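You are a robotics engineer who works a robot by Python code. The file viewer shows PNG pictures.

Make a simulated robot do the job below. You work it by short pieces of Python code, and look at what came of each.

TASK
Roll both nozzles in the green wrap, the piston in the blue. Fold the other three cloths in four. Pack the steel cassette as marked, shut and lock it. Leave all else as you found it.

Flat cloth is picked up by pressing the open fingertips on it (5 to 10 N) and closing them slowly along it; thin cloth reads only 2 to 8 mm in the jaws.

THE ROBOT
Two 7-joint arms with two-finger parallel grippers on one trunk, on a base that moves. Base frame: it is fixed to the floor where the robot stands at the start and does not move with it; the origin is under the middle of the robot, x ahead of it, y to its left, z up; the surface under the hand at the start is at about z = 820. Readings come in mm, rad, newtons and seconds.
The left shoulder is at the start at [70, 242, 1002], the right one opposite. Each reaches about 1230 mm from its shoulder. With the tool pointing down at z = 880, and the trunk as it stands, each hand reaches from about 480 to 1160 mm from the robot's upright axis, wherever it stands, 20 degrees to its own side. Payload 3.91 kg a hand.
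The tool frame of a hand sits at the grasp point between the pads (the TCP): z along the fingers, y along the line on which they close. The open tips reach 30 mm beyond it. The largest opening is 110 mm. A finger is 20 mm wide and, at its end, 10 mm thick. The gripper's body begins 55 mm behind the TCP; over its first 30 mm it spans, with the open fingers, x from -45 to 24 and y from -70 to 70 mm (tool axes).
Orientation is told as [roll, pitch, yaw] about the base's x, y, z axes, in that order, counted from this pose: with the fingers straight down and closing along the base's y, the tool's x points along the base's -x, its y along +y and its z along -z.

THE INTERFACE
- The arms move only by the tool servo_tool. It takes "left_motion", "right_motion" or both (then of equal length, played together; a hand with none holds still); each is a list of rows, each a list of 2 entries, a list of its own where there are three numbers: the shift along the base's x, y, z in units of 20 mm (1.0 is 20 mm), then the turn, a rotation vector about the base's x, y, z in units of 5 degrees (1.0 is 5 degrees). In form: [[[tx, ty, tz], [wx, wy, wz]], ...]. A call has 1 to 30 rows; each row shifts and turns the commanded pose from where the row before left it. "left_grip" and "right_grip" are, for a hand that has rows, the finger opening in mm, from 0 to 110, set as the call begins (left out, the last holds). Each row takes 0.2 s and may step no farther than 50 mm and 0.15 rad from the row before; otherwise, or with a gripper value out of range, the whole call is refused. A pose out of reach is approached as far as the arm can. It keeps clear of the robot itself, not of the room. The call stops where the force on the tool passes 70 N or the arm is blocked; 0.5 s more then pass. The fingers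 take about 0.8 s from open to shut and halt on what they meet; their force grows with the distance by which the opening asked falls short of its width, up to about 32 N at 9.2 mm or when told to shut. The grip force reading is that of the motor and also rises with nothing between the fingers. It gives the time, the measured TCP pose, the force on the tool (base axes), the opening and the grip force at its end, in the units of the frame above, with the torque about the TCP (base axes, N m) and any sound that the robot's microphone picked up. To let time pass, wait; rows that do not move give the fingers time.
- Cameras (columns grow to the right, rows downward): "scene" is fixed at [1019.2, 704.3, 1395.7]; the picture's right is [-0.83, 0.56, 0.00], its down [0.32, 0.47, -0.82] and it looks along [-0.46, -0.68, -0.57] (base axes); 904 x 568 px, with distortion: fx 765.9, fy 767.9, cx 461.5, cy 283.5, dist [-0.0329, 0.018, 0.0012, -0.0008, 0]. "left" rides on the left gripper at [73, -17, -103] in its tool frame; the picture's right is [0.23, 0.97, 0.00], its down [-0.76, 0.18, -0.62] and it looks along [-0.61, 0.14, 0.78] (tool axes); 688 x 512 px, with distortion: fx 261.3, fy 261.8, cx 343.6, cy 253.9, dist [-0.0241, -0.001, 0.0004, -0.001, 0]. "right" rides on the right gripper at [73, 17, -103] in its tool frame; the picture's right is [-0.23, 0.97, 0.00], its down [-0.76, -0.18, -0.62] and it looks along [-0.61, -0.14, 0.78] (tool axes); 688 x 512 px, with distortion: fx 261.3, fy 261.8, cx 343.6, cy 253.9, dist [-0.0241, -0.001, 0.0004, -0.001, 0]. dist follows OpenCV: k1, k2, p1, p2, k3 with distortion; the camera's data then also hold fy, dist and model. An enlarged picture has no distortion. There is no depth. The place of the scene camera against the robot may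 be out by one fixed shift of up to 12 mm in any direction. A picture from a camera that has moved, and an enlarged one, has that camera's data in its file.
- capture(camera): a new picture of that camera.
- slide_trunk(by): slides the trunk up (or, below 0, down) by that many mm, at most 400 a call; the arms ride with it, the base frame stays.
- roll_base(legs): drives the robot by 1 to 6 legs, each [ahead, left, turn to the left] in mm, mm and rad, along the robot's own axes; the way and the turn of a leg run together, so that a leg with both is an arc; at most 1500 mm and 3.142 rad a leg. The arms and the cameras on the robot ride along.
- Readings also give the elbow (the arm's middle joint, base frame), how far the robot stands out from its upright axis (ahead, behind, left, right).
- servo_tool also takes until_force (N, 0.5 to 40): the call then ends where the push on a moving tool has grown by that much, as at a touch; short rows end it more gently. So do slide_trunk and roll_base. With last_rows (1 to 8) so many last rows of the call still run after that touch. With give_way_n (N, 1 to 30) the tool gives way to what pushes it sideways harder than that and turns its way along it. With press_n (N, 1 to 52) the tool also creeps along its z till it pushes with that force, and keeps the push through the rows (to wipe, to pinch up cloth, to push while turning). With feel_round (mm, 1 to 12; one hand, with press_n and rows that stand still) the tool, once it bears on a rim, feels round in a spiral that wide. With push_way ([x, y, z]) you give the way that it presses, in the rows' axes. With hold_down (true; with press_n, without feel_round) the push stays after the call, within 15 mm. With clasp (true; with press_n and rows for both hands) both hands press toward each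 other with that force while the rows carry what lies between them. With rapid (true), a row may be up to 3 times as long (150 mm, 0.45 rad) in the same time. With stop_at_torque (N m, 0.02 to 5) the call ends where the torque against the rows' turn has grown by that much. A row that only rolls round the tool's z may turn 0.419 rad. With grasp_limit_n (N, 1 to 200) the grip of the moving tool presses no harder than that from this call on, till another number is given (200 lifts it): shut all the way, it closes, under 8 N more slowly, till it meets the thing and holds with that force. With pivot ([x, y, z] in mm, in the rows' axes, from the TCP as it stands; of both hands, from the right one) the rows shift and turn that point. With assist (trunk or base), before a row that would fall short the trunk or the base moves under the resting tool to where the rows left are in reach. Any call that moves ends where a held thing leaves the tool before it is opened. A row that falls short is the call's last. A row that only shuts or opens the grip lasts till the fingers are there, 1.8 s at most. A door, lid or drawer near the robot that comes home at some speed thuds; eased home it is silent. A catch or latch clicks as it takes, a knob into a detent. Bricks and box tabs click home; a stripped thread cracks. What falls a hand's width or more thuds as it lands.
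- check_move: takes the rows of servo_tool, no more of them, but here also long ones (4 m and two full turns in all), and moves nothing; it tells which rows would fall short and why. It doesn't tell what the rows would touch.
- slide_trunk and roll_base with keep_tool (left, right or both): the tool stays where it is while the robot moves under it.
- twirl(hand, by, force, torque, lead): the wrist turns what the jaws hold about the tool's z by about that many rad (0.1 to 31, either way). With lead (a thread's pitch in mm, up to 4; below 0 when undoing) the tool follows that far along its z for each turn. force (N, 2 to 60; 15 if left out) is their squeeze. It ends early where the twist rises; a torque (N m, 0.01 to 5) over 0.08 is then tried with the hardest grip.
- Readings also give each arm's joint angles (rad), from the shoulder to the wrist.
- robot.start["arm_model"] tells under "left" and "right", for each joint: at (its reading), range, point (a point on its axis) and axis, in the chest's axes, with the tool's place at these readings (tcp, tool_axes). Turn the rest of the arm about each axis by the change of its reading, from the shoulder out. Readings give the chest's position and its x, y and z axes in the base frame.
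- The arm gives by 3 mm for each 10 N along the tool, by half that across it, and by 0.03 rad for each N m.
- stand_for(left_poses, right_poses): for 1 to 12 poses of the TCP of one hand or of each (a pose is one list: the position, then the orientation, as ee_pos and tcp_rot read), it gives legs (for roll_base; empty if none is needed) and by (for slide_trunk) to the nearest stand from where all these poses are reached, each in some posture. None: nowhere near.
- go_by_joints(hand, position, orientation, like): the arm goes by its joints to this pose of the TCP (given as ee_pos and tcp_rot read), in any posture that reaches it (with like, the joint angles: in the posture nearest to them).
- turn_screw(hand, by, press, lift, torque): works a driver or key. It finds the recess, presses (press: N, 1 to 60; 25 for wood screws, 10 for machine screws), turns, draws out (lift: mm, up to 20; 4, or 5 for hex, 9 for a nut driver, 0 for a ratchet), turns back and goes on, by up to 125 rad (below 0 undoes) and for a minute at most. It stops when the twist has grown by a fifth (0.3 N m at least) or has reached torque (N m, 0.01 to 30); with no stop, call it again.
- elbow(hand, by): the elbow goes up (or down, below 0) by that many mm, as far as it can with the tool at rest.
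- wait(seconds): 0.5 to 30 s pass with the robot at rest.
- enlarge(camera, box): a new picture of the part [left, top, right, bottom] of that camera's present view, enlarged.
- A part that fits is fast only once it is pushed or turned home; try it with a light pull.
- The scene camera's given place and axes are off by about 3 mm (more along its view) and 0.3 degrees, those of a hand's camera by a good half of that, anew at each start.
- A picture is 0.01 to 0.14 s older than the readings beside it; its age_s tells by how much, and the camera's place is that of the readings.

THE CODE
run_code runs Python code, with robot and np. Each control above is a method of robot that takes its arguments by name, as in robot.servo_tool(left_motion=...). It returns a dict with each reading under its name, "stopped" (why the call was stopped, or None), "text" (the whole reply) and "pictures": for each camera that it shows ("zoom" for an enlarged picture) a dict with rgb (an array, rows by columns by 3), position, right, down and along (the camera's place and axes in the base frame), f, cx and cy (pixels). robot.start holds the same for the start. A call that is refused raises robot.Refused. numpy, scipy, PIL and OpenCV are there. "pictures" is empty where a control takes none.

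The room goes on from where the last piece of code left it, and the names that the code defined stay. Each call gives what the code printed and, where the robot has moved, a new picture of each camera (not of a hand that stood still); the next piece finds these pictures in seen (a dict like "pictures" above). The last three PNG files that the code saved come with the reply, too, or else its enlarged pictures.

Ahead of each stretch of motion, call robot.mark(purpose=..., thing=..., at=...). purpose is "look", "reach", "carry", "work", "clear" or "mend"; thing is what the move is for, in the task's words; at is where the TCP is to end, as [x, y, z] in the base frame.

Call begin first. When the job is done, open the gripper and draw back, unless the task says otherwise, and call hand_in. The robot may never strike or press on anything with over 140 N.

Request:
begin()

```text
The code runs in /workdir/runs/start0.
time_s: 0.0
left_ee_pos: [560.4, 451.9, 1005.1]
left_tcp_rot: [-0.004, 0.002, 0.002]
left_wrist_force: [0.0, 0.0, 0.0]
left_wrist_torque: [0.0, 0.0, 0.0]
left_opening: 110.0
left_finger_force: 0.1
left_joint angles: [2.461, 1.361, -2.121, 2.152, 1.887, -1.745, 0.77]
left_elbow: [175.0, 765.0, 1101.0]
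right_ee_pos: [733.4, -97.2, 983.5]
right_tcp_rot: [-0.002, 0.002, 0.0]
right_wrist_force: [0.0, 0.0, 0.0]
right_wrist_torque: [0.0, 0.0, 0.0]
right_opening: 110.0
right_finger_force: 0.1
right_joint angles: [1.784, 0.66, -1.503, 1.833, -1.361, 1.714, -1.948]
right_elbow: [509.0, -544.0, 1099.0]
trunk travel left (down, up): [-447.0, 493.0]
robot x, y, heading: [-2.2, 0.6, 0.002]
stands out: [790.0, 270.0, 860.0, 620.0]
chest position: [8.1, 2.3, 1001.0]
chest axes: [[1.0, -0.0002, -0.0081], [0.0001, 1.0, -0.0023], [0.0081, 0.0023, 1.0]]
at 0 s; pictures: scene, right, left
```

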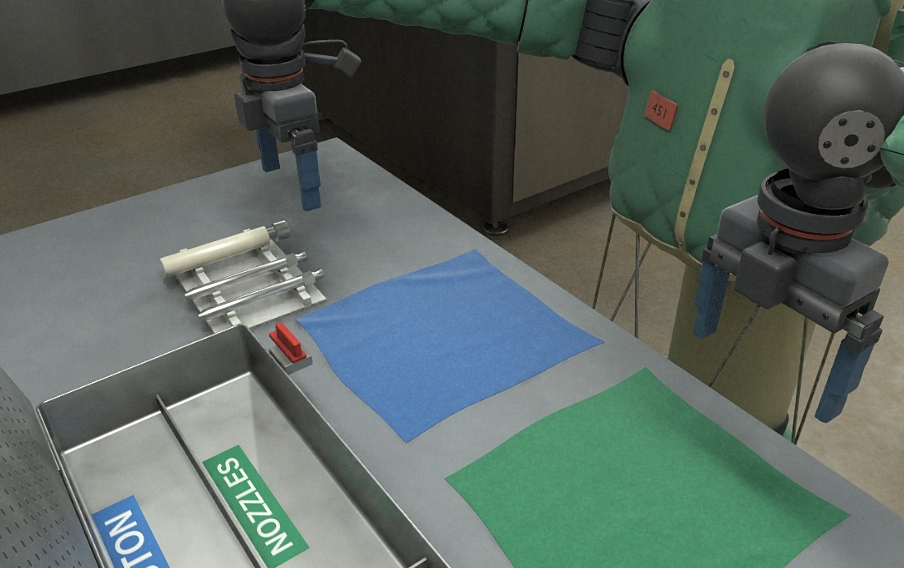

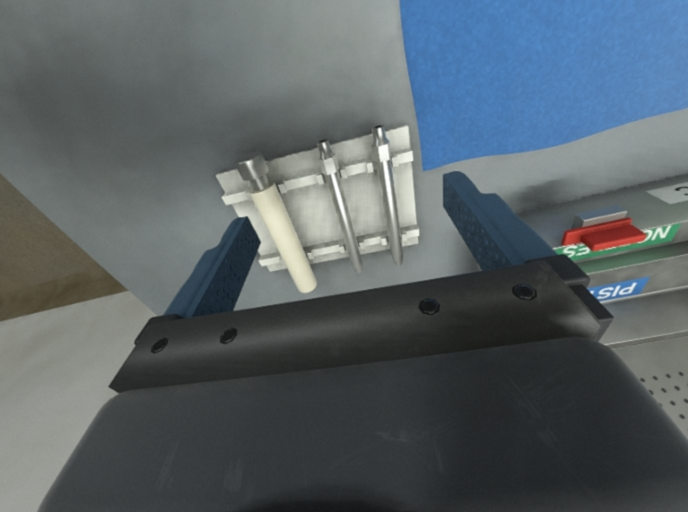

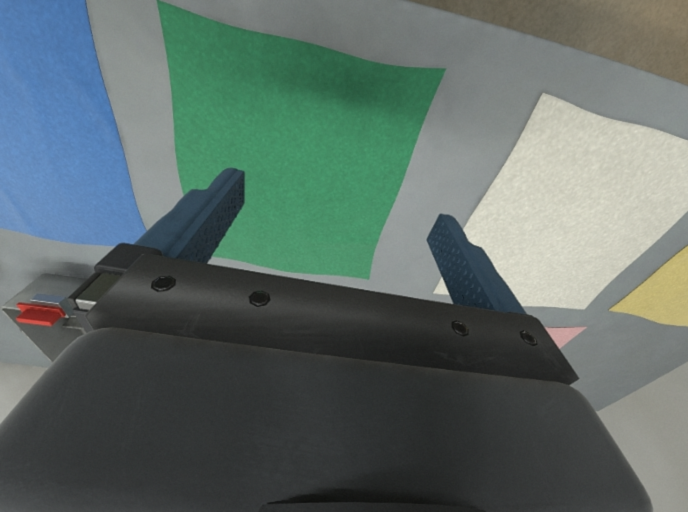

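```python
import numpy as np, cv2, json
from PIL import Image
print(robot.start.keys())
for k,v in robot.start.items():
    if k not in('pictures','text'): print(k, v)
for c,p in robot.start['pictures'].items():
    print(c,{k:(v if k!='rgb' else v.shape) for k,v in p.items()})
r=robot.enlarge(camera='scene',box=[0,300,450,568])
r=robot.enlarge(camera='scene',box=[130,190,370,380])
```

```text
dict_keys(['stopped', 'text', 'time_s', 'left_ee_pos', 'left_tcp_rot', 'left_wrist_force', 'left_wrist_torque', 'left_opening', 'left_finger_force', 'left_joint angles', 'left_elbow', 'right_ee_pos', 'right_tcp_rot', 'right_wrist_force', 'right_wrist_torque', 'right_opening', 'right_finger_force', 'right_joint angles', 'right_elbow', 'trunk travel left (down, up)', 'robot x, y, heading', 'stands out', 'chest position', 'chest axes', 'pictures', 'arm_model'])
stopped None
time_s 0.0
left_ee_pos [560.4, 451.9, 1005.1]
left_tcp_rot [-0.004, 0.002, 0.002]
left_wrist_force [0.0, 0.0, 0.0]
left_wrist_torque [0.0, 0.0, 0.0]
left_opening 110.0
left_finger_force 0.1
left_joint angles [2.461, 1.361, -2.121, 2.152, 1.887, -1.745, 0.77]
left_elbow [175.0, 765.0, 1101.0]
right_ee_pos [733.4, -97.2, 983.5]
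right_tcp_rot [-0.002, 0.002, 0.0]
right_wrist_force [0.0, 0.0, 0.0]
right_wrist_torque [0.0, 0.0, 0.0]
right_opening 110.0
right_finger_force 0.1
right_joint angles [1.784, 0.66, -1.503, 1.833, -1.361, 1.714, -1.948]
right_elbow [509.0, -544.0, 1099.0]
trunk travel left (down, up) [-447.0, 493.0]
robot x, y, heading [-2.2, 0.6, 0.002]
stands out [790.0, 270.0, 860.0, 620.0]
chest position [8.1, 2.3, 1001.0]
chest axes [[1.0, -0.0002, -0.0081], [0.0001, 1.0, -0.0023], [0.0081, 0.0023, 1.0]]
arm_model {'left': {'at': [2.46074, 1.36171, -2.12058, 2.15182, 1.88722, -1.74498, 0.77039], 'range': [[-1.15192, 2.96706], [-0.40143, 2.56563], [-2.56563, 2.56563], [0.03491, 2.51327], [-2.86234, 2.86234], [-2.00713, 2.00713], [-3.00197, 3.00197]], 'point': [[61.9, 153.6, 1.6], [61.9, 240.2, 1.8], [82.9, 398.9, 28.5], [166.3, 762.4, 102.9], [301.8, 679.7, 143.8], [541.2, 447.1, 205.7], [542.0, 447.2, 150.7]], 'axis': [[0.0, -1.0, -0.0023], [-0.7821, -0.0014, 0.6232], [-0.1293, -0.9779, -0.1645], [0.3483, 0.1106, -0.9308], [-0.7052, 0.6852, -0.1825], [-0.6953, -0.7186, -0.0112], [-0.0146, -0.0015, 0.9999]], 'slides': [False, False, False, False, False, False, False], 'tcp': [544.0, 447.4, 15.7], 'tool_axes': [[-0.9999, -0.0014, -0.0146], [-0.0014, 1.0, 0.0015], [0.0146, 0.0015, -0.9999]]}, 'right': {'at': [1.7832, 0.65904, -1.50238, 1.83225, -1.36083, 1.71409, -1.94726], 'range': [[-1.15192, 2.96706], [-0.40143, 2.56563], [-2.56563, 2.56563], [0.03491, 2.51327], [-2.86234, 2.86234], [-2.00713, 2.00713], [-3.00197, 3.00197]], 'point': [[61.9, -158.2, 0.9], [61.9, -244.8, 0.7], [187.0, -344.2, 28.5], [500.6, -546.9, 101.0], [591.7, -414.4, 133.2], [714.6, -102.2, 184.4], [715.4, -102.0, 129.5]], 'axis': [[0.0, -1.0, -0.0023], [0.2188, 0.0022, -0.9758], [0.7714, -0.6128, 0.1715], [-0.2592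, -0.0563, 0.9642], [0.3621, 0.9198, 0.151], [-0.9298, 0.368, -0.0123], [0.0144, 0.0032, -0.9999]], 'slides': [False, False, False, False, False, False, False], 'tcp': [717.4, -101.6, -5.5], 'tool_axes': [[-0.9999, 0.0003, -0.0144], [0.0002, 1.0, 0.0032], [0.0144, 0.0032, -0.9999]]}}
scene {'position': array([1019.2,  704.3, 1395.7]), 'right': array([-0.8292,  0.559 ,  0.    ]), 'down': array([ 0.3187,  0.4727, -0.8216]), 'along': array([-0.4592, -0.6812, -0.5701]), 'f': 765.9, 'cx': 461.5, 'cy': 283.5, 'fy': 767.9, 'dist': array([-0.0329,  0.018 ,  0.0012, -0.0008,  0.    ]), 'model': 'radial', 'age_s': 0.046, 'rgb': (568, 904, 3)}
right {'position': array([ 661.2,  -80.4, 1087.3]), 'right': array([ 2.275e-01,  9.738e-01, -8.000e-04]), 'down': array([ 0.7618, -0.1775,  0.6229]), 'along': array([ 0.6065, -0.1423, -0.7823]), 'f': 261.3, 'cx': 343.6, 'cy': 253.9, 'fy': 261.8, 'dist': array([-0.0241, -0.001 ,  0.0004, -0.001 ,  0.    ]), 'model': 'radial', 'age_s': 0.045, 'rgb': (512, 688, 3)}
left {'position': array([ 488.4,  435.3, 1108.4]), 'right': array([-0.2286,  0.9735, -0.0019]), 'down': array([0.7614, 0.1801, 0.6228]), 'along': array([ 0.6067,  0.1409, -0.7824]), 'f': 261.3, 'cx': 343.6, 'cy': 253.9, 'fy': 261.8, 'dist': array([-0.0241, -0.001 ,  0.0004, -0.001 ,  0.    ]), 'model': 'radial', 'age_s': 0.031, 'rgb': (512, 688, 3)}
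at 0 s; pictures: 002_zoom.png, 003_zoom.png
```

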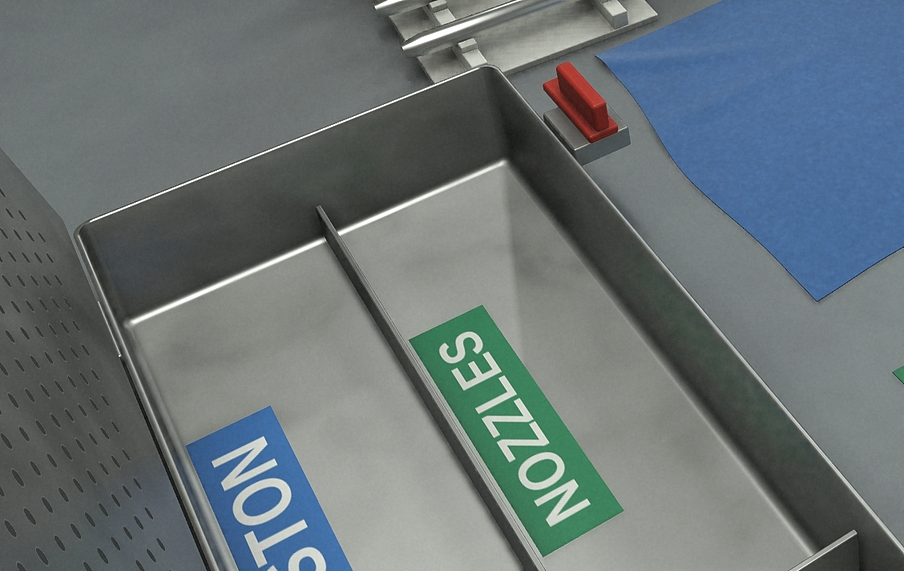

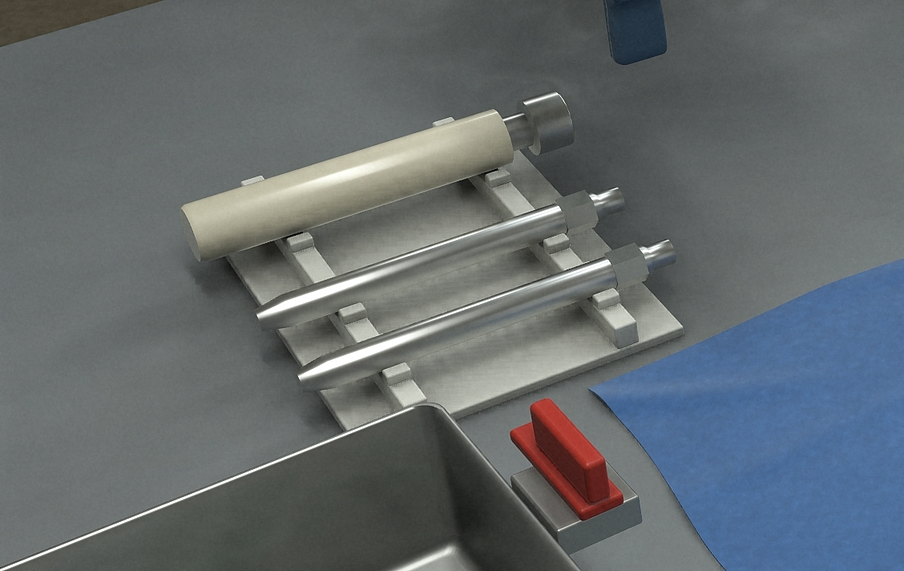

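```python
r=robot.enlarge(camera='right',box=[480,130,688,420])
r=robot.enlarge(camera='left',box=[0,220,200,400])
r=robot.enlarge(camera='left',box=[400,60,688,420])
```

```text
at 0 s; pictures: 004_zoom.png, 005_zoom.png, 006_zoom.png
```

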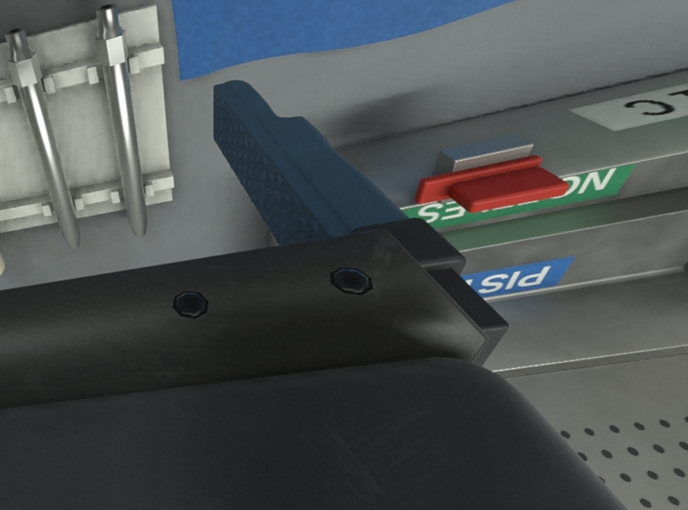

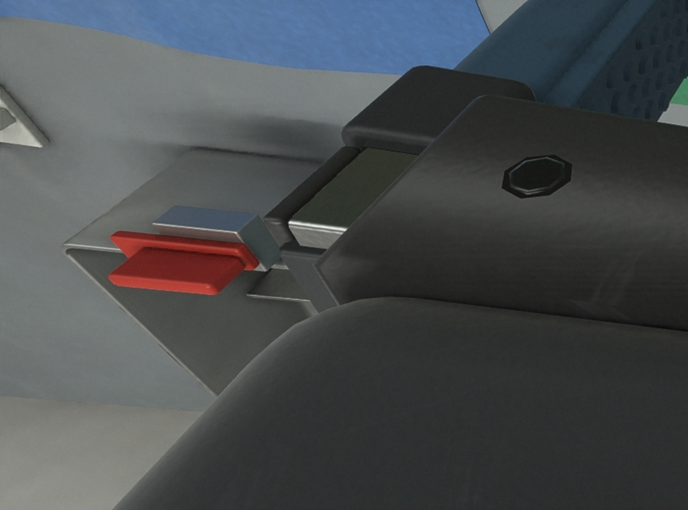

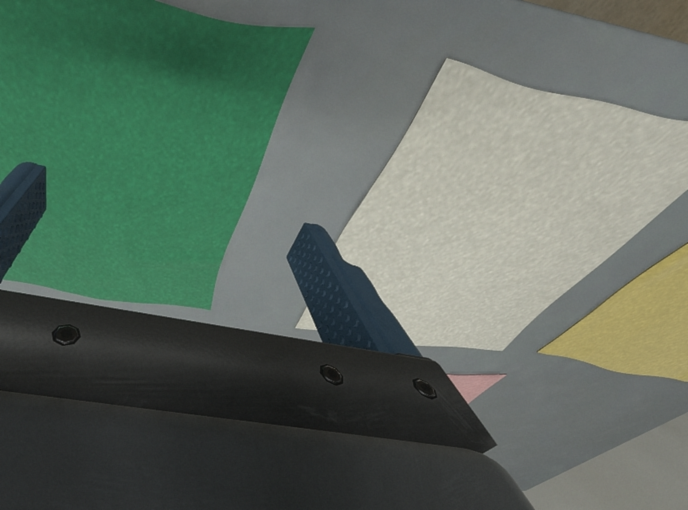

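```python
from scipy.spatial.transform import Rotation as Rot
def Kd(p):
    K=np.array([[p['f'],0,p['cx']],[0,p.get('fy',p['f']) or p['f'],p['cy']],[0,0,1.]])
    d=np.array(p['dist'],float) if p.get('dist') is not None else np.zeros(5)
    return K,d
def Rcam(p):
    return np.array([p['right'],p['down'],p['along']],float)
def ray(p,uv):
    K,d=Kd(p)
    n=cv2.undistortPoints(np.array([[uv]],float),K,d)[0,0]
    v=Rcam(p).T@np.array([n[0],n[1],1.])
    return np.array(p['position'],float),v/np.linalg.norm(v)
def onz(p,uv,z=820):
    o,v=ray(p,uv); return o+v*(z-o[2])/v[2]
def proj(p,P):
    P=np.atleast_2d(np.array(P,float)); K,d=Kd(p)
    c=(P-np.array(p['position']))@Rcam(p).T
    zc=np.where(c[:,2]>1e-3,c[:,2],1e-3)
    x=c[:,0]/zc;y=c[:,1]/zc;r2=x*x+y*y
    k1,k2,p1,p2,k3=d
    rad=1+k1*r2+k2*r2**2+k3*r2**3
    xd=x*rad+2*p1*x*y+p2*(r2+2*x*x); yd=y*rad+p1*(r2+2*y*y)+2*p2*x*y
    uv=np.stack([K[0,0]*xd+K[0,2],K[1,1]*yd+K[1,2]],1)
    uv[(c[:,2]<1)|(r2>6)]=-1000
    return uv
def tri(*obs):
    A=np.zeros((3,3));b=np.zeros(3);rs=[]
    for p,uv in obs:
        o,v=ray(p,uv);M=np.eye(3)-np.outer(v,v);A+=M;b+=M@o;rs.append((o,M))
    X=np.linalg.solve(A,b)
    return X,[float(np.linalg.norm(M@(X-o))) for o,M in rs]
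def ortho(p,xr,yr,z=820,s=1.0,grid=50):
    # image: up = +x, left = +y
    xs=np.arange(xr[1],xr[0],-1/s); ys=np.arange(yr[1],yr[0],-1/s)
    X,Y=np.meshgrid(xs,ys,indexing='ij')
    uv=proj(p,np.stack([X.ravel(),Y.ravel(),np.full(X.size,z)],1)).reshape(X.shape+(2,)).astype(np.float32)
    im=cv2.remap(np.ascontiguousarray(p['rgb']),uv[...,0],uv[...,1],cv2.INTER_CUBIC)
    if grid:
        ov=im.copy()
        for x in range(int(np.ceil(xr[0]/grid))*grid,int(xr[1])+1,grid):
            r=int((xr[1]-x)*s); cv2.line(ov,(0,r),(im.shape[1],r),(255,255,0),1)
        for y in range(int(np.ceil(yr[0]/grid))*grid,int(yr[1])+1,grid):
            c=int((yr[1]-y)*s); cv2.line(ov,(c,0),(c,im.shape[0]),(255,255,0),1)
        im=cv2.addWeighted(im,0.75,ov,0.25,0)
        for x in range(int(np.ceil(xr[0]/grid))*grid,int(xr[1])+1,grid):
            r=int((xr[1]-x)*s); cv2.putText(im,str(x),(2,r-2),0,0.38,(255,255,0),1,cv2.LINE_AA)
        for y in range(int(np.ceil(yr[0]/grid))*grid,int(yr[1])+1,grid):
            c=int((yr[1]-y)*s); cv2.putText(im,str(y),(c+2,im.shape[0]-4),0,0.38,(255,255,0),1,cv2.LINE_AA)
    return im
def save(im,name): Image.fromarray(im).save(name)
S0=robot.start['pictures']
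save(ortho(S0['scene'],(250,1150),(-400,700)),'o1.png')
save(ortho(S0['left'],(250,1150),(-100,1300),s=0.9),'o2.png')
save(ortho(S0['right'],(450,1150),(-500,500),s=1),'o3.png')
```

```text
at 0 s; pictures: o1.png, o2.png, o3.png
```

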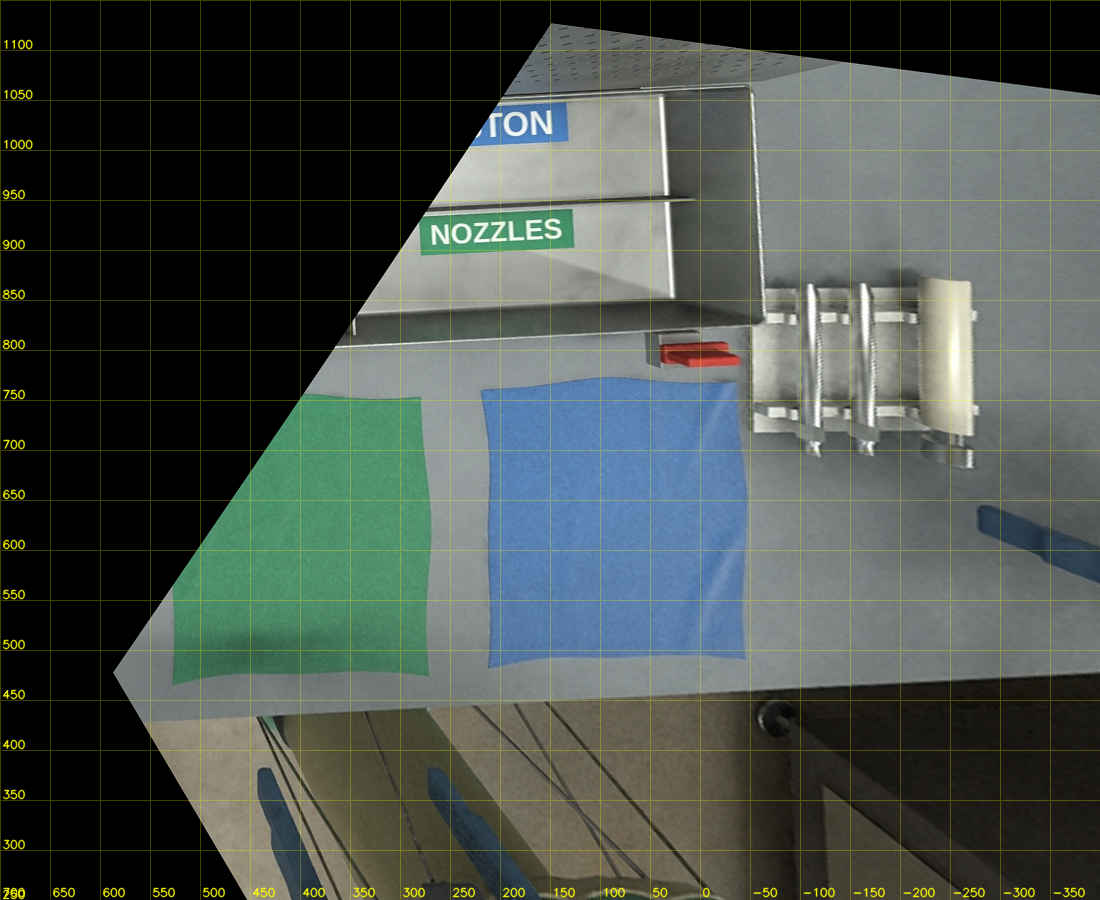

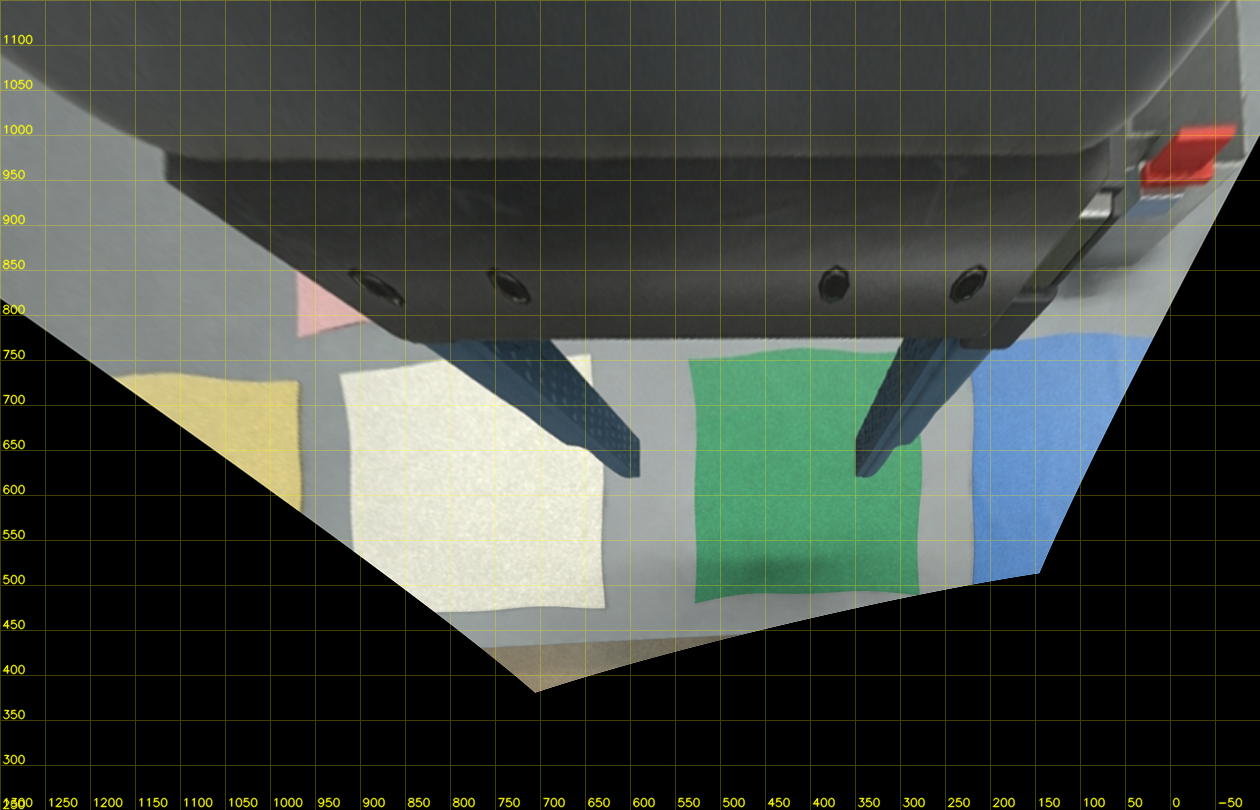

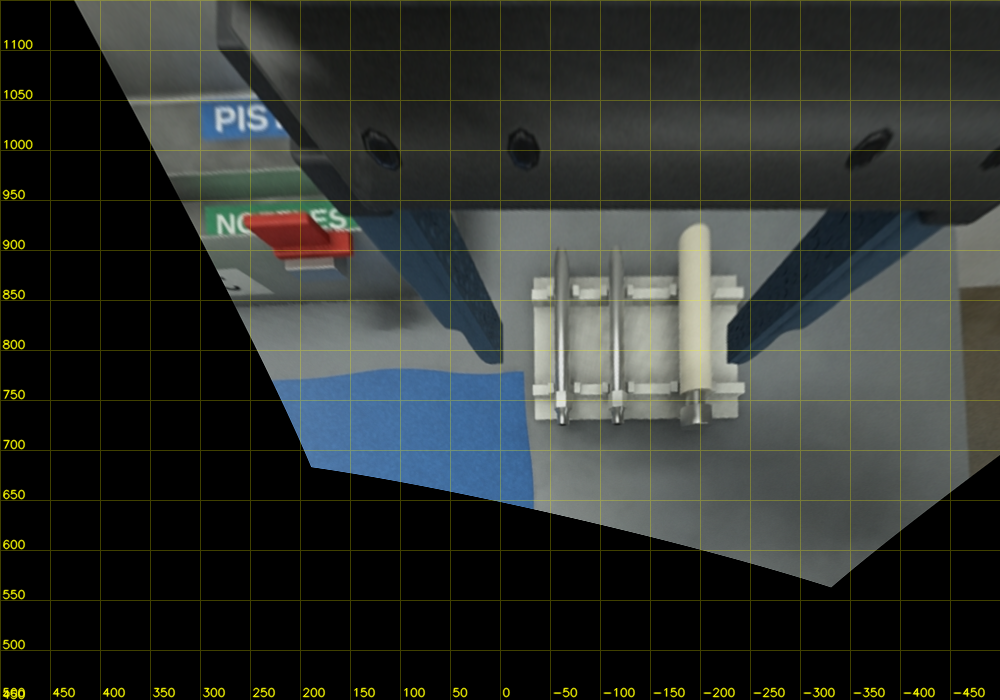

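```python
import time
Zs=robot.enlarge(camera='scene',box=[150,200,340,345])['pictures']['zoom']
Zr=robot.enlarge(camera='right',box=[200,110,440,300])['pictures']['zoom']
print({k:(v if k!='rgb' else v.shape) for k,v in Zs.items()})
print({k:(v if k!='rgb' else v.shape) for k,v in Zr.items()})
```

```text
{'position': array([1019.2,  704.3, 1395.7]), 'right': array([-0.8292,  0.559 ,  0.    ]), 'down': array([ 0.3187,  0.4727, -0.8216]), 'along': array([-0.4592, -0.6812, -0.5701]), 'f': 3007.1, 'cx': 1304.9, 'cy': 329.1, 'age_s': 0.046, 'rgb': (571, 904, 3)}
{'position': array([ 661.2,  -80.4, 1087.3]), 'right': array([ 2.275e-01,  9.738e-01, -8.000e-04]), 'down': array([ 0.7618, -0.1775,  0.6229]), 'along': array([ 0.6065, -0.1423, -0.7823]), 'f': 693.3, 'cx': 407.4, 'cy': 386.7, 'age_s': 0.045, 'rgb': (510, 688, 3)}
at 0 s; pictures: 007_zoom.png, 008_zoom.png
```

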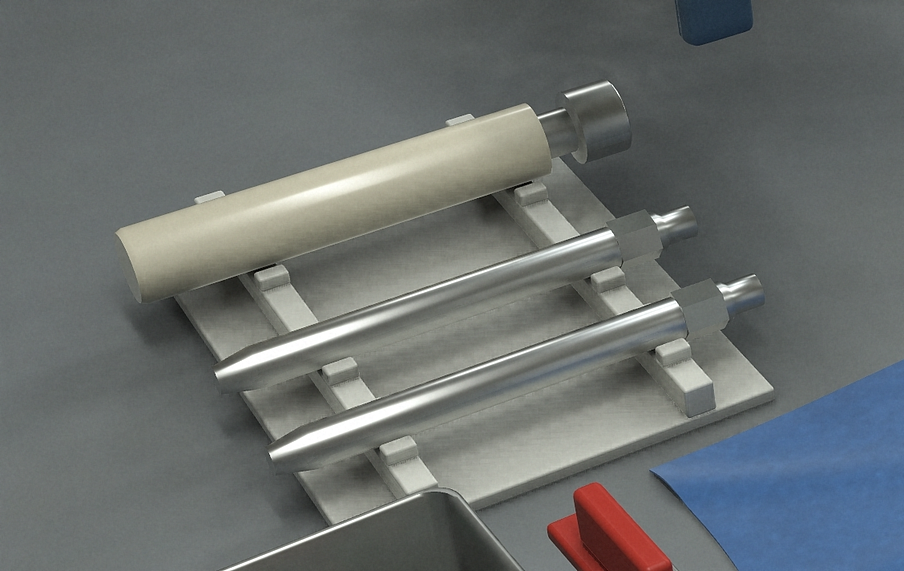

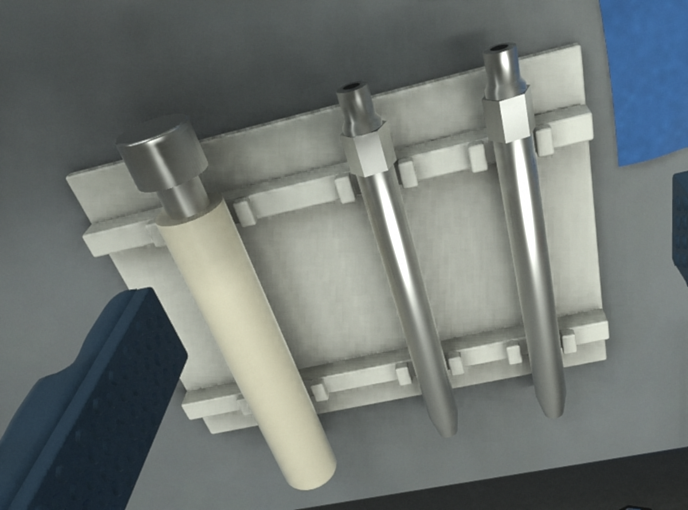

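```python
def Rtool(rpy):
    return Rot.from_euler('xyz',rpy).as_matrix()@np.diag([-1.,1,-1])
st=robot.start
im=S0['scene']['rgb'].copy()
Z1=robot.enlarge(camera='scene',box=[230,100,380,220])['pictures']['zoom']
Z2=robot.enlarge(camera='scene',box=[670,260,904,430])['pictures']['zoom']
def fingerpts(pos,rpy,op):
    R=Rtool(rpy);out=[]
    for s in(-1,1):
        for x in(-10,10):
            for y in (op/2,op/2+10):
                out.append(np.array(pos)+R@np.array([x,s*y,30]))
    return np.array(out)
for Z,h,n in((Z1,'right','a.png'),(Z2,'left','b.png')):
    im=Z['rgb'].copy()
    for u in proj(Z,fingerpts(st[h+'_ee_pos'],st[h+'_tcp_rot'],110)): cv2.circle(im,(int(u[0]),int(u[1])),2,(255,0,0),-1)
    save(im,n)
for name,a,b in [('blue corner',(651,471),(619,166)),('rack corner',(773,392),(580,44)),('n1 tip',(273,458),(555,412)),('n1 end',(757,290),(500,48)),('n2 tip',(220,381),(448,432)),('n2 end',(690,221),(349,87)),('pis tip',(130,266),(313,474)),('pis end',(618,116),(153,133))]:
    print(name,tri((Zs,a),(Zr,b)),onz(Zs,a).round(1),onz(Zr,b).round(1))
```

```text
blue corner (array([774.32987723, -24.00790685, 828.380071  ]), [1.3553082626168087, 1.3553082626168031]) [769.7 -33.6 820. ] [779.3 -22.8 820. ]
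rack corner (array([726.88692738, -35.7791109 , 832.1305893 ]), [1.5063180255831512, 1.506318025583148]) [719.4 -50.7 820. ] [731.5 -34.3 820. ]
n1 tip (array([874.08678407, -62.42056814, 851.01661883]), [0.47988163888612373, 0.4798816388860426]) [ 866.1 -106.7  820. ] [901.4 -59.8 820. ]
n1 end (array([717.03475719, -63.56744059, 852.20834864]), [1.5773570332479065, 1.577357033247815]) [ 697.8 -107.9  820. ] [726.3 -62.1 820. ]
n2 tip (array([ 874.98367   , -111.3921373 ,  850.70409792]), [0.1493423542917243, 0.14934235429177206]) [ 866.9 -157.6  820. ] [ 902.5 -115.3  820. ]
n2 end (array([ 717.65198495, -112.67549258,  852.8719043 ]), [1.198515544869357, 1.1985155448693698]) [ 698.5 -161.   820. ] [ 726.8 -117.9  820. ]
pis tip (array([ 880.9124652 , -177.96295037,  858.33546908]), [1.0715004288417553, 1.0715004288420276]) [ 871.4 -242.8  820. ] [ 916.2 -193.3  820. ]
pis end (array([ 714.68792144, -176.73673996,  861.30802016]), [1.3612426180925117, 1.3612426180927717]) [ 690.4 -243.1  820. ] [ 725.8 -195.4  820. ]
at 0 s; pictures: a.png, b.png
```

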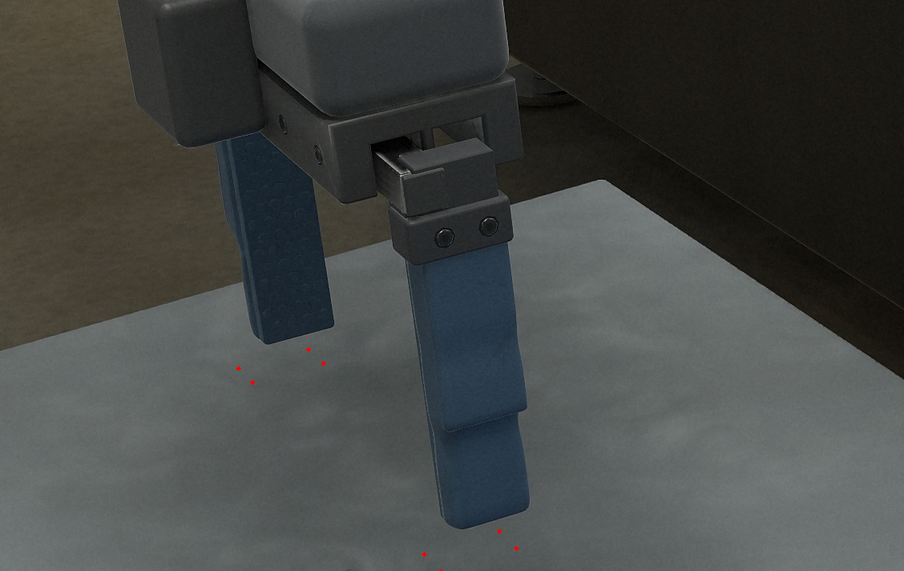

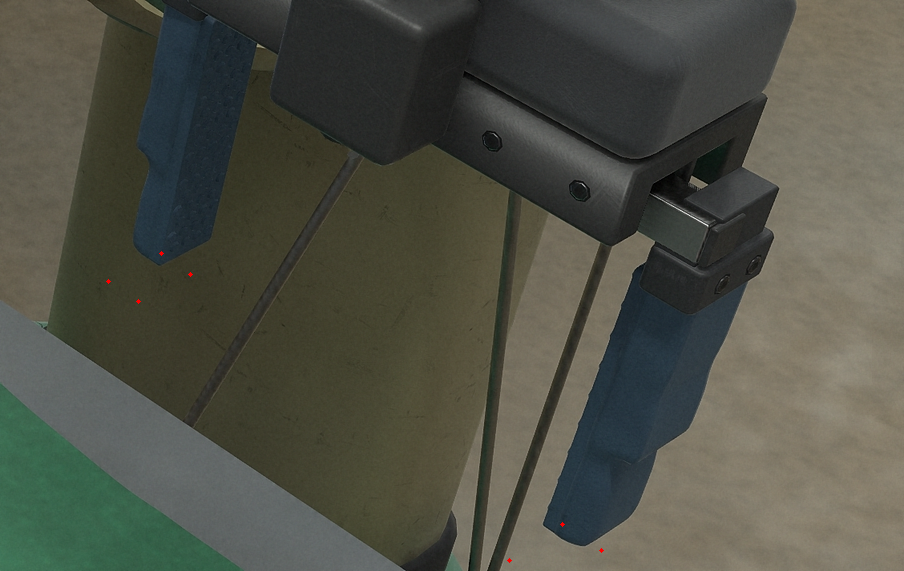

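```python
from scipy.optimize import least_squares
ZL=robot.enlarge(camera='left',box=[180,140,480,300])['pictures']['zoom']
ZR=robot.enlarge(camera='right',box=[200,140,500,300])['pictures']['zoom']
for Z,h,n in((ZR,'right','a.png'),(ZL,'left','b.png')):
    im=Z['rgb'].copy()
    for u in proj(Z,fingerpts(st[h+'_ee_pos'],st[h+'_tcp_rot'],110)): cv2.circle(im,(int(u[0]),int(u[1])),2,(255,0,0),-1)
    save(im,n)
def TP(h,v,r=st): return np.array(r[h+'_ee_pos'])+Rtool(r[h+'_tcp_rot'])@np.array(v,float)
obs=[(Z1,TP('right',[-10,-55,30]),(264,346)),(Z1,TP('right',[10,-55,30]),(334,328)),(Z2,TP('left',[-10,-55,30]),(161,267)),(Z2,TP('left',[10,-55,30]),(213,239)),(Z2,TP('left',[-10,55,30]),(542,526))]
def shifted(p,d):
    q=dict(p);q['position']=np.array(p['position'])+d;return q
def res(d): return np.concatenate([proj(shifted(Z,d),P)[0]-np.array(u) for Z,P,u in obs])
s=least_squares(res,np.zeros(3));print(s.x,s.fun.round(1))
```

```text
[  3.77992888  -2.0678177  -10.66548869] [-0.5 -0.5  0.5 -1.6  0.8  1.4  1.8  1.9 -2.3 -1.1]
at 0 s; pictures: a.png, b.png
```

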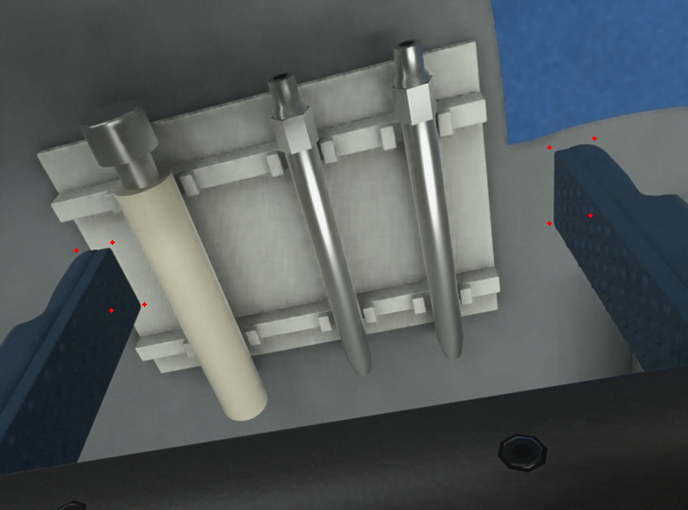

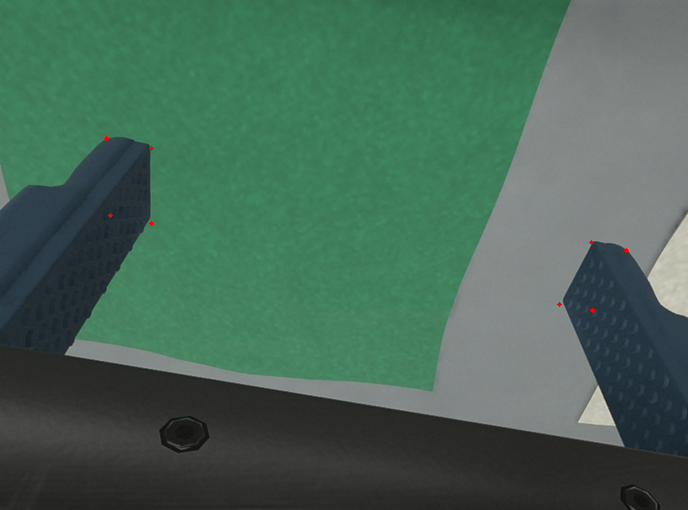

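```python
DS=np.array([3.8,-2.0,-10.7])
def sc(p): return shifted(p,DS)
for name,a,b in [('blue corner',(651,471),(619,166)),('rack corner',(773,392),(580,44)),('n1 tip',(273,458),(555,412)),('n1 end',(757,290),(500,48)),('n2 tip',(220,381),(448,432)),('n2 end',(690,221),(349,87)),('pis tip',(130,266),(313,474)),('pis end',(618,116),(153,133))]:
    X,e=tri((sc(Zs),a),(Zr,b));print(name,X.round(1),np.round(e,1),onz(sc(Zs),a).round(1),onz(Zr,b).round(1))
SC=sc(S0['scene'])
for name,a,b in [('green near left',(850,515),(445,69)),('green near right',(645,367),(157,0)),('box corner',(243,327),(2,308))]:
    X,e=tri((SC,a),(S0['left'],b));print(name,X.round(1),np.round(e,1))
for n,u in [('floor near right',(251,372)),('floor far right',(62,451)),('div floor right',(165,408))]:
    print(n,onz(SC,u,823).round(1))
for z in (880,890,900):
  for n,u in [('rim near right',(243,326)),('rim far right',(38,406)),('rim near @edge',(450,567))]:
    print(z,n,onz(SC,u,z).round(1))
save(ortho(SC,(400,1150),(-300,600),s=1.2),'o1.png')
save(ortho(SC,(700,1150),(-100,600),z=888,s=1.5),'o2.png')
```

```text
blue corner [778.7 -22.5 820. ] [0.7 0.7] [778.2 -21.9 820. ] [779.3 -22.8 820. ]
rack corner [730.5 -34.8 823. ] [0.2 0.2] [728.7 -38.7 820. ] [731.5 -34.3 820. ]
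n1 tip [879.4 -61.3 843.6] [0.7 0.7] [872.7 -93.7 820. ] [901.4 -59.8 820. ]
n1 end [720.5 -63.4 842.4] [0.4 0.4] [707.6 -94.8 820. ] [726.3 -62.1 820. ]
n2 tip [ 880.2 -111.5  842.8] [1.5 1.5] [ 873.6 -143.6  820. ] [ 902.5 -115.3  820. ]
n2 end [ 720.9 -114.5  841.9] [0.6 0.6] [ 708.3 -146.9  820. ] [ 726.8 -117.9  820. ]
pis tip [ 886.1 -179.6  850.1] [1.2 1.2] [ 878.  -227.2  820. ] [ 916.2 -193.3  820. ]
pis end [ 717.5 -182.   848.8] [1.6 1.6] [ 700.3 -227.5  820. ] [ 725.8 -195.4  820. ]
green near left [480.7 528.8 819.8] [0.5 0.5]
green near right [489.9 279.3 821.1] [0.5 0.5]
box corner [857.8  43.3 887.6] [1.4 1.4]
floor near right [858.9  42.5 823. ]
floor far right [1057.6   49.8  823. ]
div floor right [955.   46.2 823. ]
880 rim near right [855.2  33.9 880. ]
880 rim far right [1061.7   42.7  880. ]
880 rim near @edge [833.1 405.1 880. ]
890 rim near right [858.5  47.1 890. ]
890 rim far right [1060.9   55.7  890. ]
890 rim near @edge [836.8 411.  890. ]
900 rim near right [861.8  60.3 900. ]
900 rim far right [1060.2   68.8  900. ]
900 rim near @edge [840.6 416.9 900. ]
at 0 s; pictures: o1.png, o2.png
```

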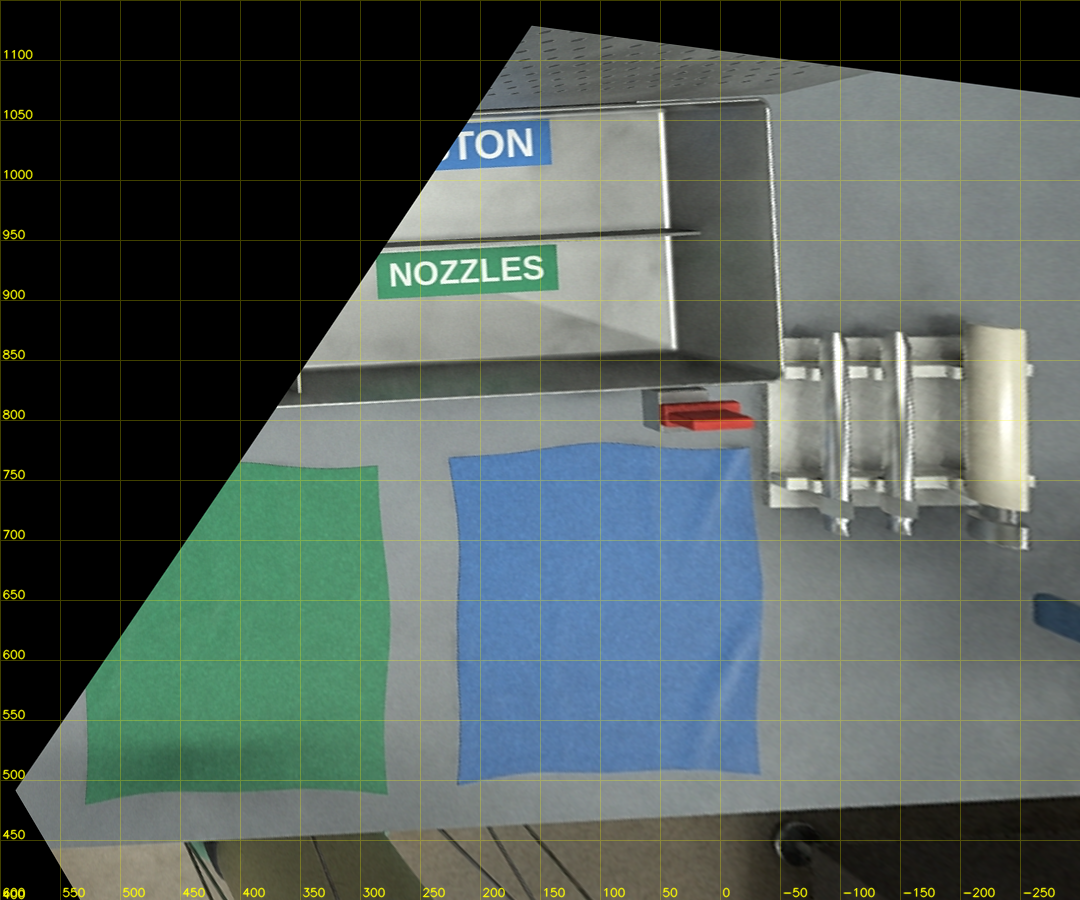

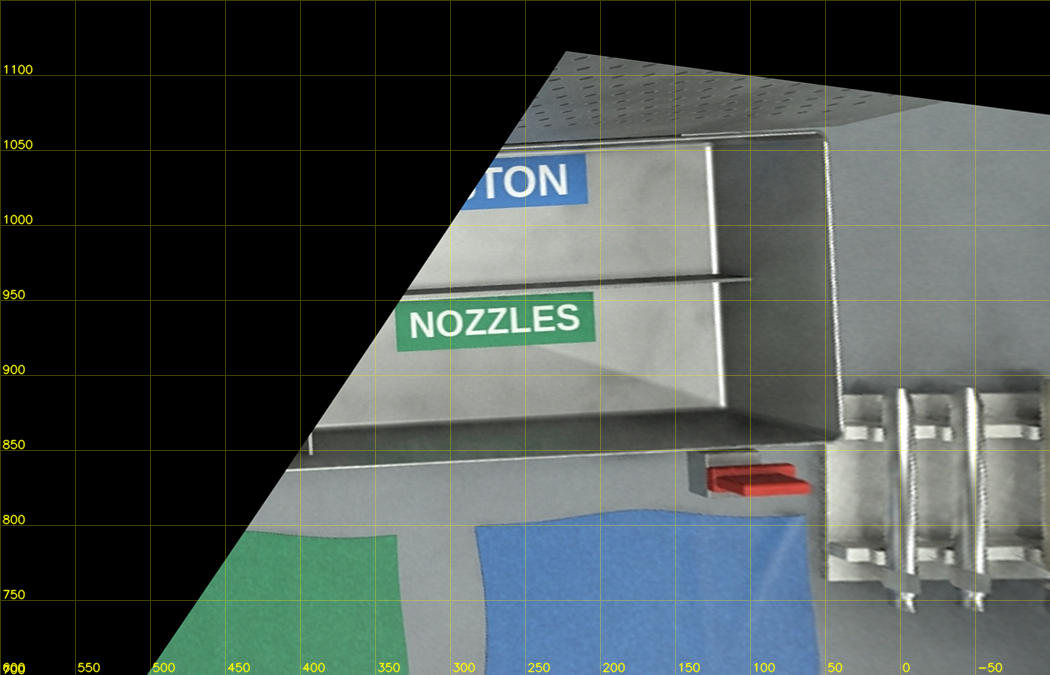

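```python
import copy
from scipy.spatial.transform import Slerp
from scipy.interpolate import PchipInterpolator
ST=dict(robot.start)
D0=np.diag([-1.,1,-1])
def upd(r):
    for k,v in r.items():
        if k not in('pictures','text'): ST[k]=v
    return r
def pos(h): return np.array(ST[h+'_ee_pos'],float)
def ori(h): return Rot.from_euler('xyz',ST[h+'_tcp_rot'])
def O(yaw=0,ry=0,rx=0):
    # yaw first, then lean about base y and base x (deg)
    return Rot.from_euler('x',rx,degrees=True)*Rot.from_euler('y',ry,degrees=True)*Rot.from_euler('z',yaw,degrees=True)
def TR(o): return o.as_matrix()@D0
def dense(p0,o0,wps,smooth=True,N=400):
    P=[np.array(p0,float)];Q=[o0]
    for w in wps:
        P.append(np.array(w[0],float));Q.append(w[1] if len(w)>1 and w[1] is not None else Q[-1])
    P=np.array(P)
    seg=[max(np.linalg.norm(P[i+1]-P[i]),(Q[i+1]*Q[i].inv()).magnitude()*330,1e-3) for i in range(len(P)-1)]
    s=np.r_[0,np.cumsum(seg)];t=np.linspace(0,s[-1],N)
    X=PchipInterpolator(s,P)(t) if smooth and len(P)>2 else np.stack([np.interp(t,s,P[:,i]) for i in range(3)],1)
    R=Slerp(s,Rot.concatenate(Q))(np.clip(t,0,s[-1]))
    return X,R
def plan(h,wps,step=42,rstep=0.135,n=None,smooth=True,ease=True,start=None):
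    p0,o0=start if start else (pos(h),ori(h))
    X,R=dense(p0,o0,wps,smooth)
    c=np.maximum(np.linalg.norm(np.diff(X,axis=0),axis=1)/step,(R[1:]*R[:-1].inv()).magnitude()/rstep)
    c=np.r_[0,np.cumsum(c+1e-9)]
    need=int(np.ceil(c[-1]-1e-6))+(1 if ease and c[-1]>2 else 0)
    m=max(n or 0,need,1)
    w=np.ones(m)
    if ease and m>3: w[0]=w[-1]=0.5
    u=np.r_[0,np.cumsum(w)]/w.sum()*c[-1]
    idx=np.interp(u,c,np.arange(len(c)))
    Xs=np.stack([np.interp(idx,np.arange(len(c)),X[:,i]) for i in range(3)],1)
    Rs=Slerp(np.arange(len(c)),R)(np.clip(idx,0,len(c)-1))
    return [[((Xs[i+1]-Xs[i])/20).tolist(),(np.degrees((Rs[i+1]*Rs[i].inv()).as_rotvec())/5).tolist()] for i in range(m)]
Z0=[[0,0,0],[0,0,0]]
def show(r,hs=('left','right')):
    print('t',r.get('time_s'),'stopped:',r.get('stopped'),{k:v for k,v in r.items() if 'sound' in k or 'heard' in k})
    for h in hs:
        if h+'_ee_pos' in r: print(' ',h,r[h+'_ee_pos'],np.degrees(r[h+'_tcp_rot']).round(1),'F',r[h+'_wrist_force'],'op',r[h+'_opening'],'gf',r[h+'_finger_force'],'q',r.get(h+'_joint angles'))
def go(L=None,R=None,lg=None,rg=None,step=42,rstep=0.135,smooth=True,ease=True,check=False,n=None,quiet=False,**kw):
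    W={h:w for h,w in(('left',L),('right',R)) if w is not None}
    m=max(len(plan(h,w,step,rstep,n,smooth,ease)) for h,w in W.items())
    rows={h:plan(h,w,step,rstep,m,smooth,ease) for h,w in W.items()}
    if check:
        if m>30: return go(L,R,step=step*m/27,rstep=rstep*m/27,smooth=smooth,ease=ease,check=True)
        r=robot.check_move(**{h+'_motion':v for h,v in rows.items()});print(m,r['text']);return r
    for i in range(0,m,30):
        a={h+'_motion':v[i:i+30] for h,v in rows.items()}
        if lg is not None and 'left' in W: a['left_grip']=lg
        if rg is not None and 'right' in W: a['right_grip']=rg
        r=upd(robot.servo_tool(**a,**kw))
        if r['stopped']: break
    if not quiet: show(r,tuple(W))
    return r
def grip(lg=None,rg=None,n=1,**kw):
    a={}
    if lg is not None: a.update(left_motion=[Z0]*n,left_grip=lg)
    if rg is not None: a.update(right_motion=[Z0]*n,right_grip=rg)
    r=upd(robot.servo_tool(**a,**kw));show(r,[h for h,g in(('left',lg),('right',rg)) if g is not None]);return r
t0=time.time()
go(R=[([800,-62,900],O(0)),([700,150,950],O(45)),([565,405,850],O(90))],L=[([700,680,1080],O(0))],check=True)
go(R=[([800,-62,900],O(0)),([700,150,950],O(-45)),([565,405,850],O(-90))],L=[([700,680,1080],O(0))],check=True)
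go(R=[([700,150,950],O(-45)),([497,325,850],O(-90))],L=[([497,485,850],O(-90))],check=True)
go(R=[([700,150,950],O(45)),([497,335,850],O(90))],L=[([497,475,850],O(-90))],check=True)
go(L=[([560,405,950],O(-90,-30)),([560,405,850],O(-180,-66))],check=True)
print(time.time()-t0)
```

```text
18 every row is in reach
18 every row is in reach
15 every row is in reach
15 every row is in reach
26 left hand would fall short: row 18, 19, 20, 21, 22, 23, 24, 25, 26 (row 18: joint 4 at its end (1 is at the shoulder); short by 6.0 mm and 0.105 rad; the last pose is in reach with the trunk moved by 100.0 mm; with assist the robot looks for a place from which the rows are in reach)
0.615731954574585
at 0 s; pictures: scene
```

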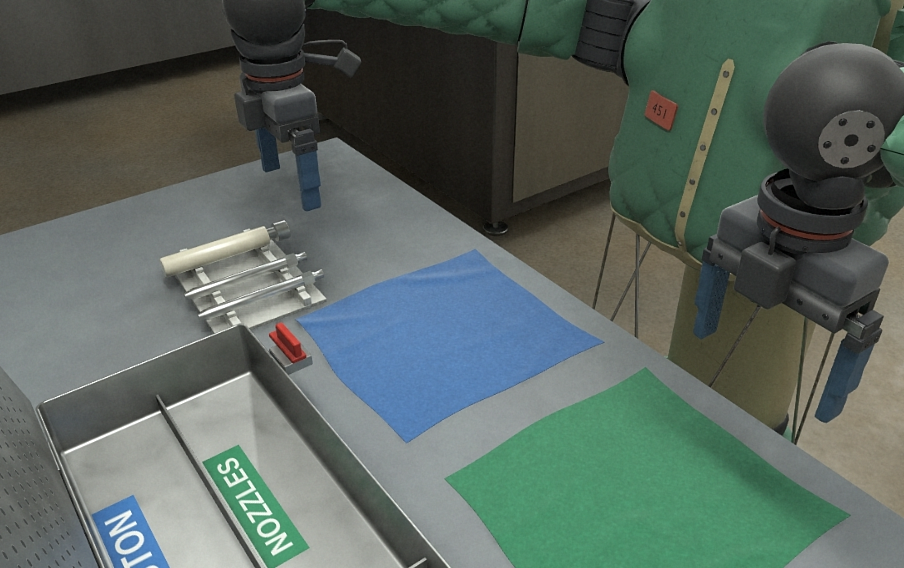

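```python
for n,u in [('n1 tip',(555,412)),('n1 end',(500,48)),('n2 tip',(448,432)),('n2 end',(349,87))]: print(n,onz(Zr,u,842.5).round(1))
robot.mark(purpose='reach',thing='first nozzle',at=[797,-62,905])
t0=time.time()
r=go(R=[([785,-68,950],O(0.7)),([797,-62.3,905],O(0.7))],L=[([680,640,1090],O(-88))],rg=38,lg=110)
print(time.time()-t0, r.keys())
```

```text
n1 tip [881.2 -61.5 842.5]
n1 end [720.8 -63.6 842.5]
n2 tip [ 882.2 -112.4  842.5]
n2 end [ 721.3 -114.8  842.5]
t 3.9 stopped: None {}
  left [679.7, 638.7, 1092.0] [  0.   -0.2 -88.1] F [0.2, 0.7, 0.1] op 110.0 gf 0.0 q [2.41, 1.278, -2.059, 1.618, 1.812, -1.873, -1.216]
  right [795.8, -63.2, 906.7] [0.1 0.1 0.4] F [-0.3, -0.2, 0.3] op 37.9 gf 0.1 q [1.691, 0.567, -1.543, 1.695, -1.463, 1.642, -2.016]
2.0416693687438965 dict_keys(['stopped', 'text', 'time_s', 'left_ee_pos', 'left_tcp_rot', 'left_wrist_force', 'left_wrist_torque', 'left_opening', 'left_finger_force', 'left_joint angles', 'left_elbow', 'right_ee_pos', 'right_tcp_rot', 'right_wrist_force', 'right_wrist_torque', 'right_opening', 'right_finger_force', 'right_joint angles', 'right_elbow', "left joints allow a turn about the tool's z of", "right joints allow a turn about the tool's z of", 'trunk travel left (down, up)', 'robot x, y, heading', 'stands out', 'chest position', 'chest axes', 'pictures'])
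at 4 s; pictures: scene, right, left
```

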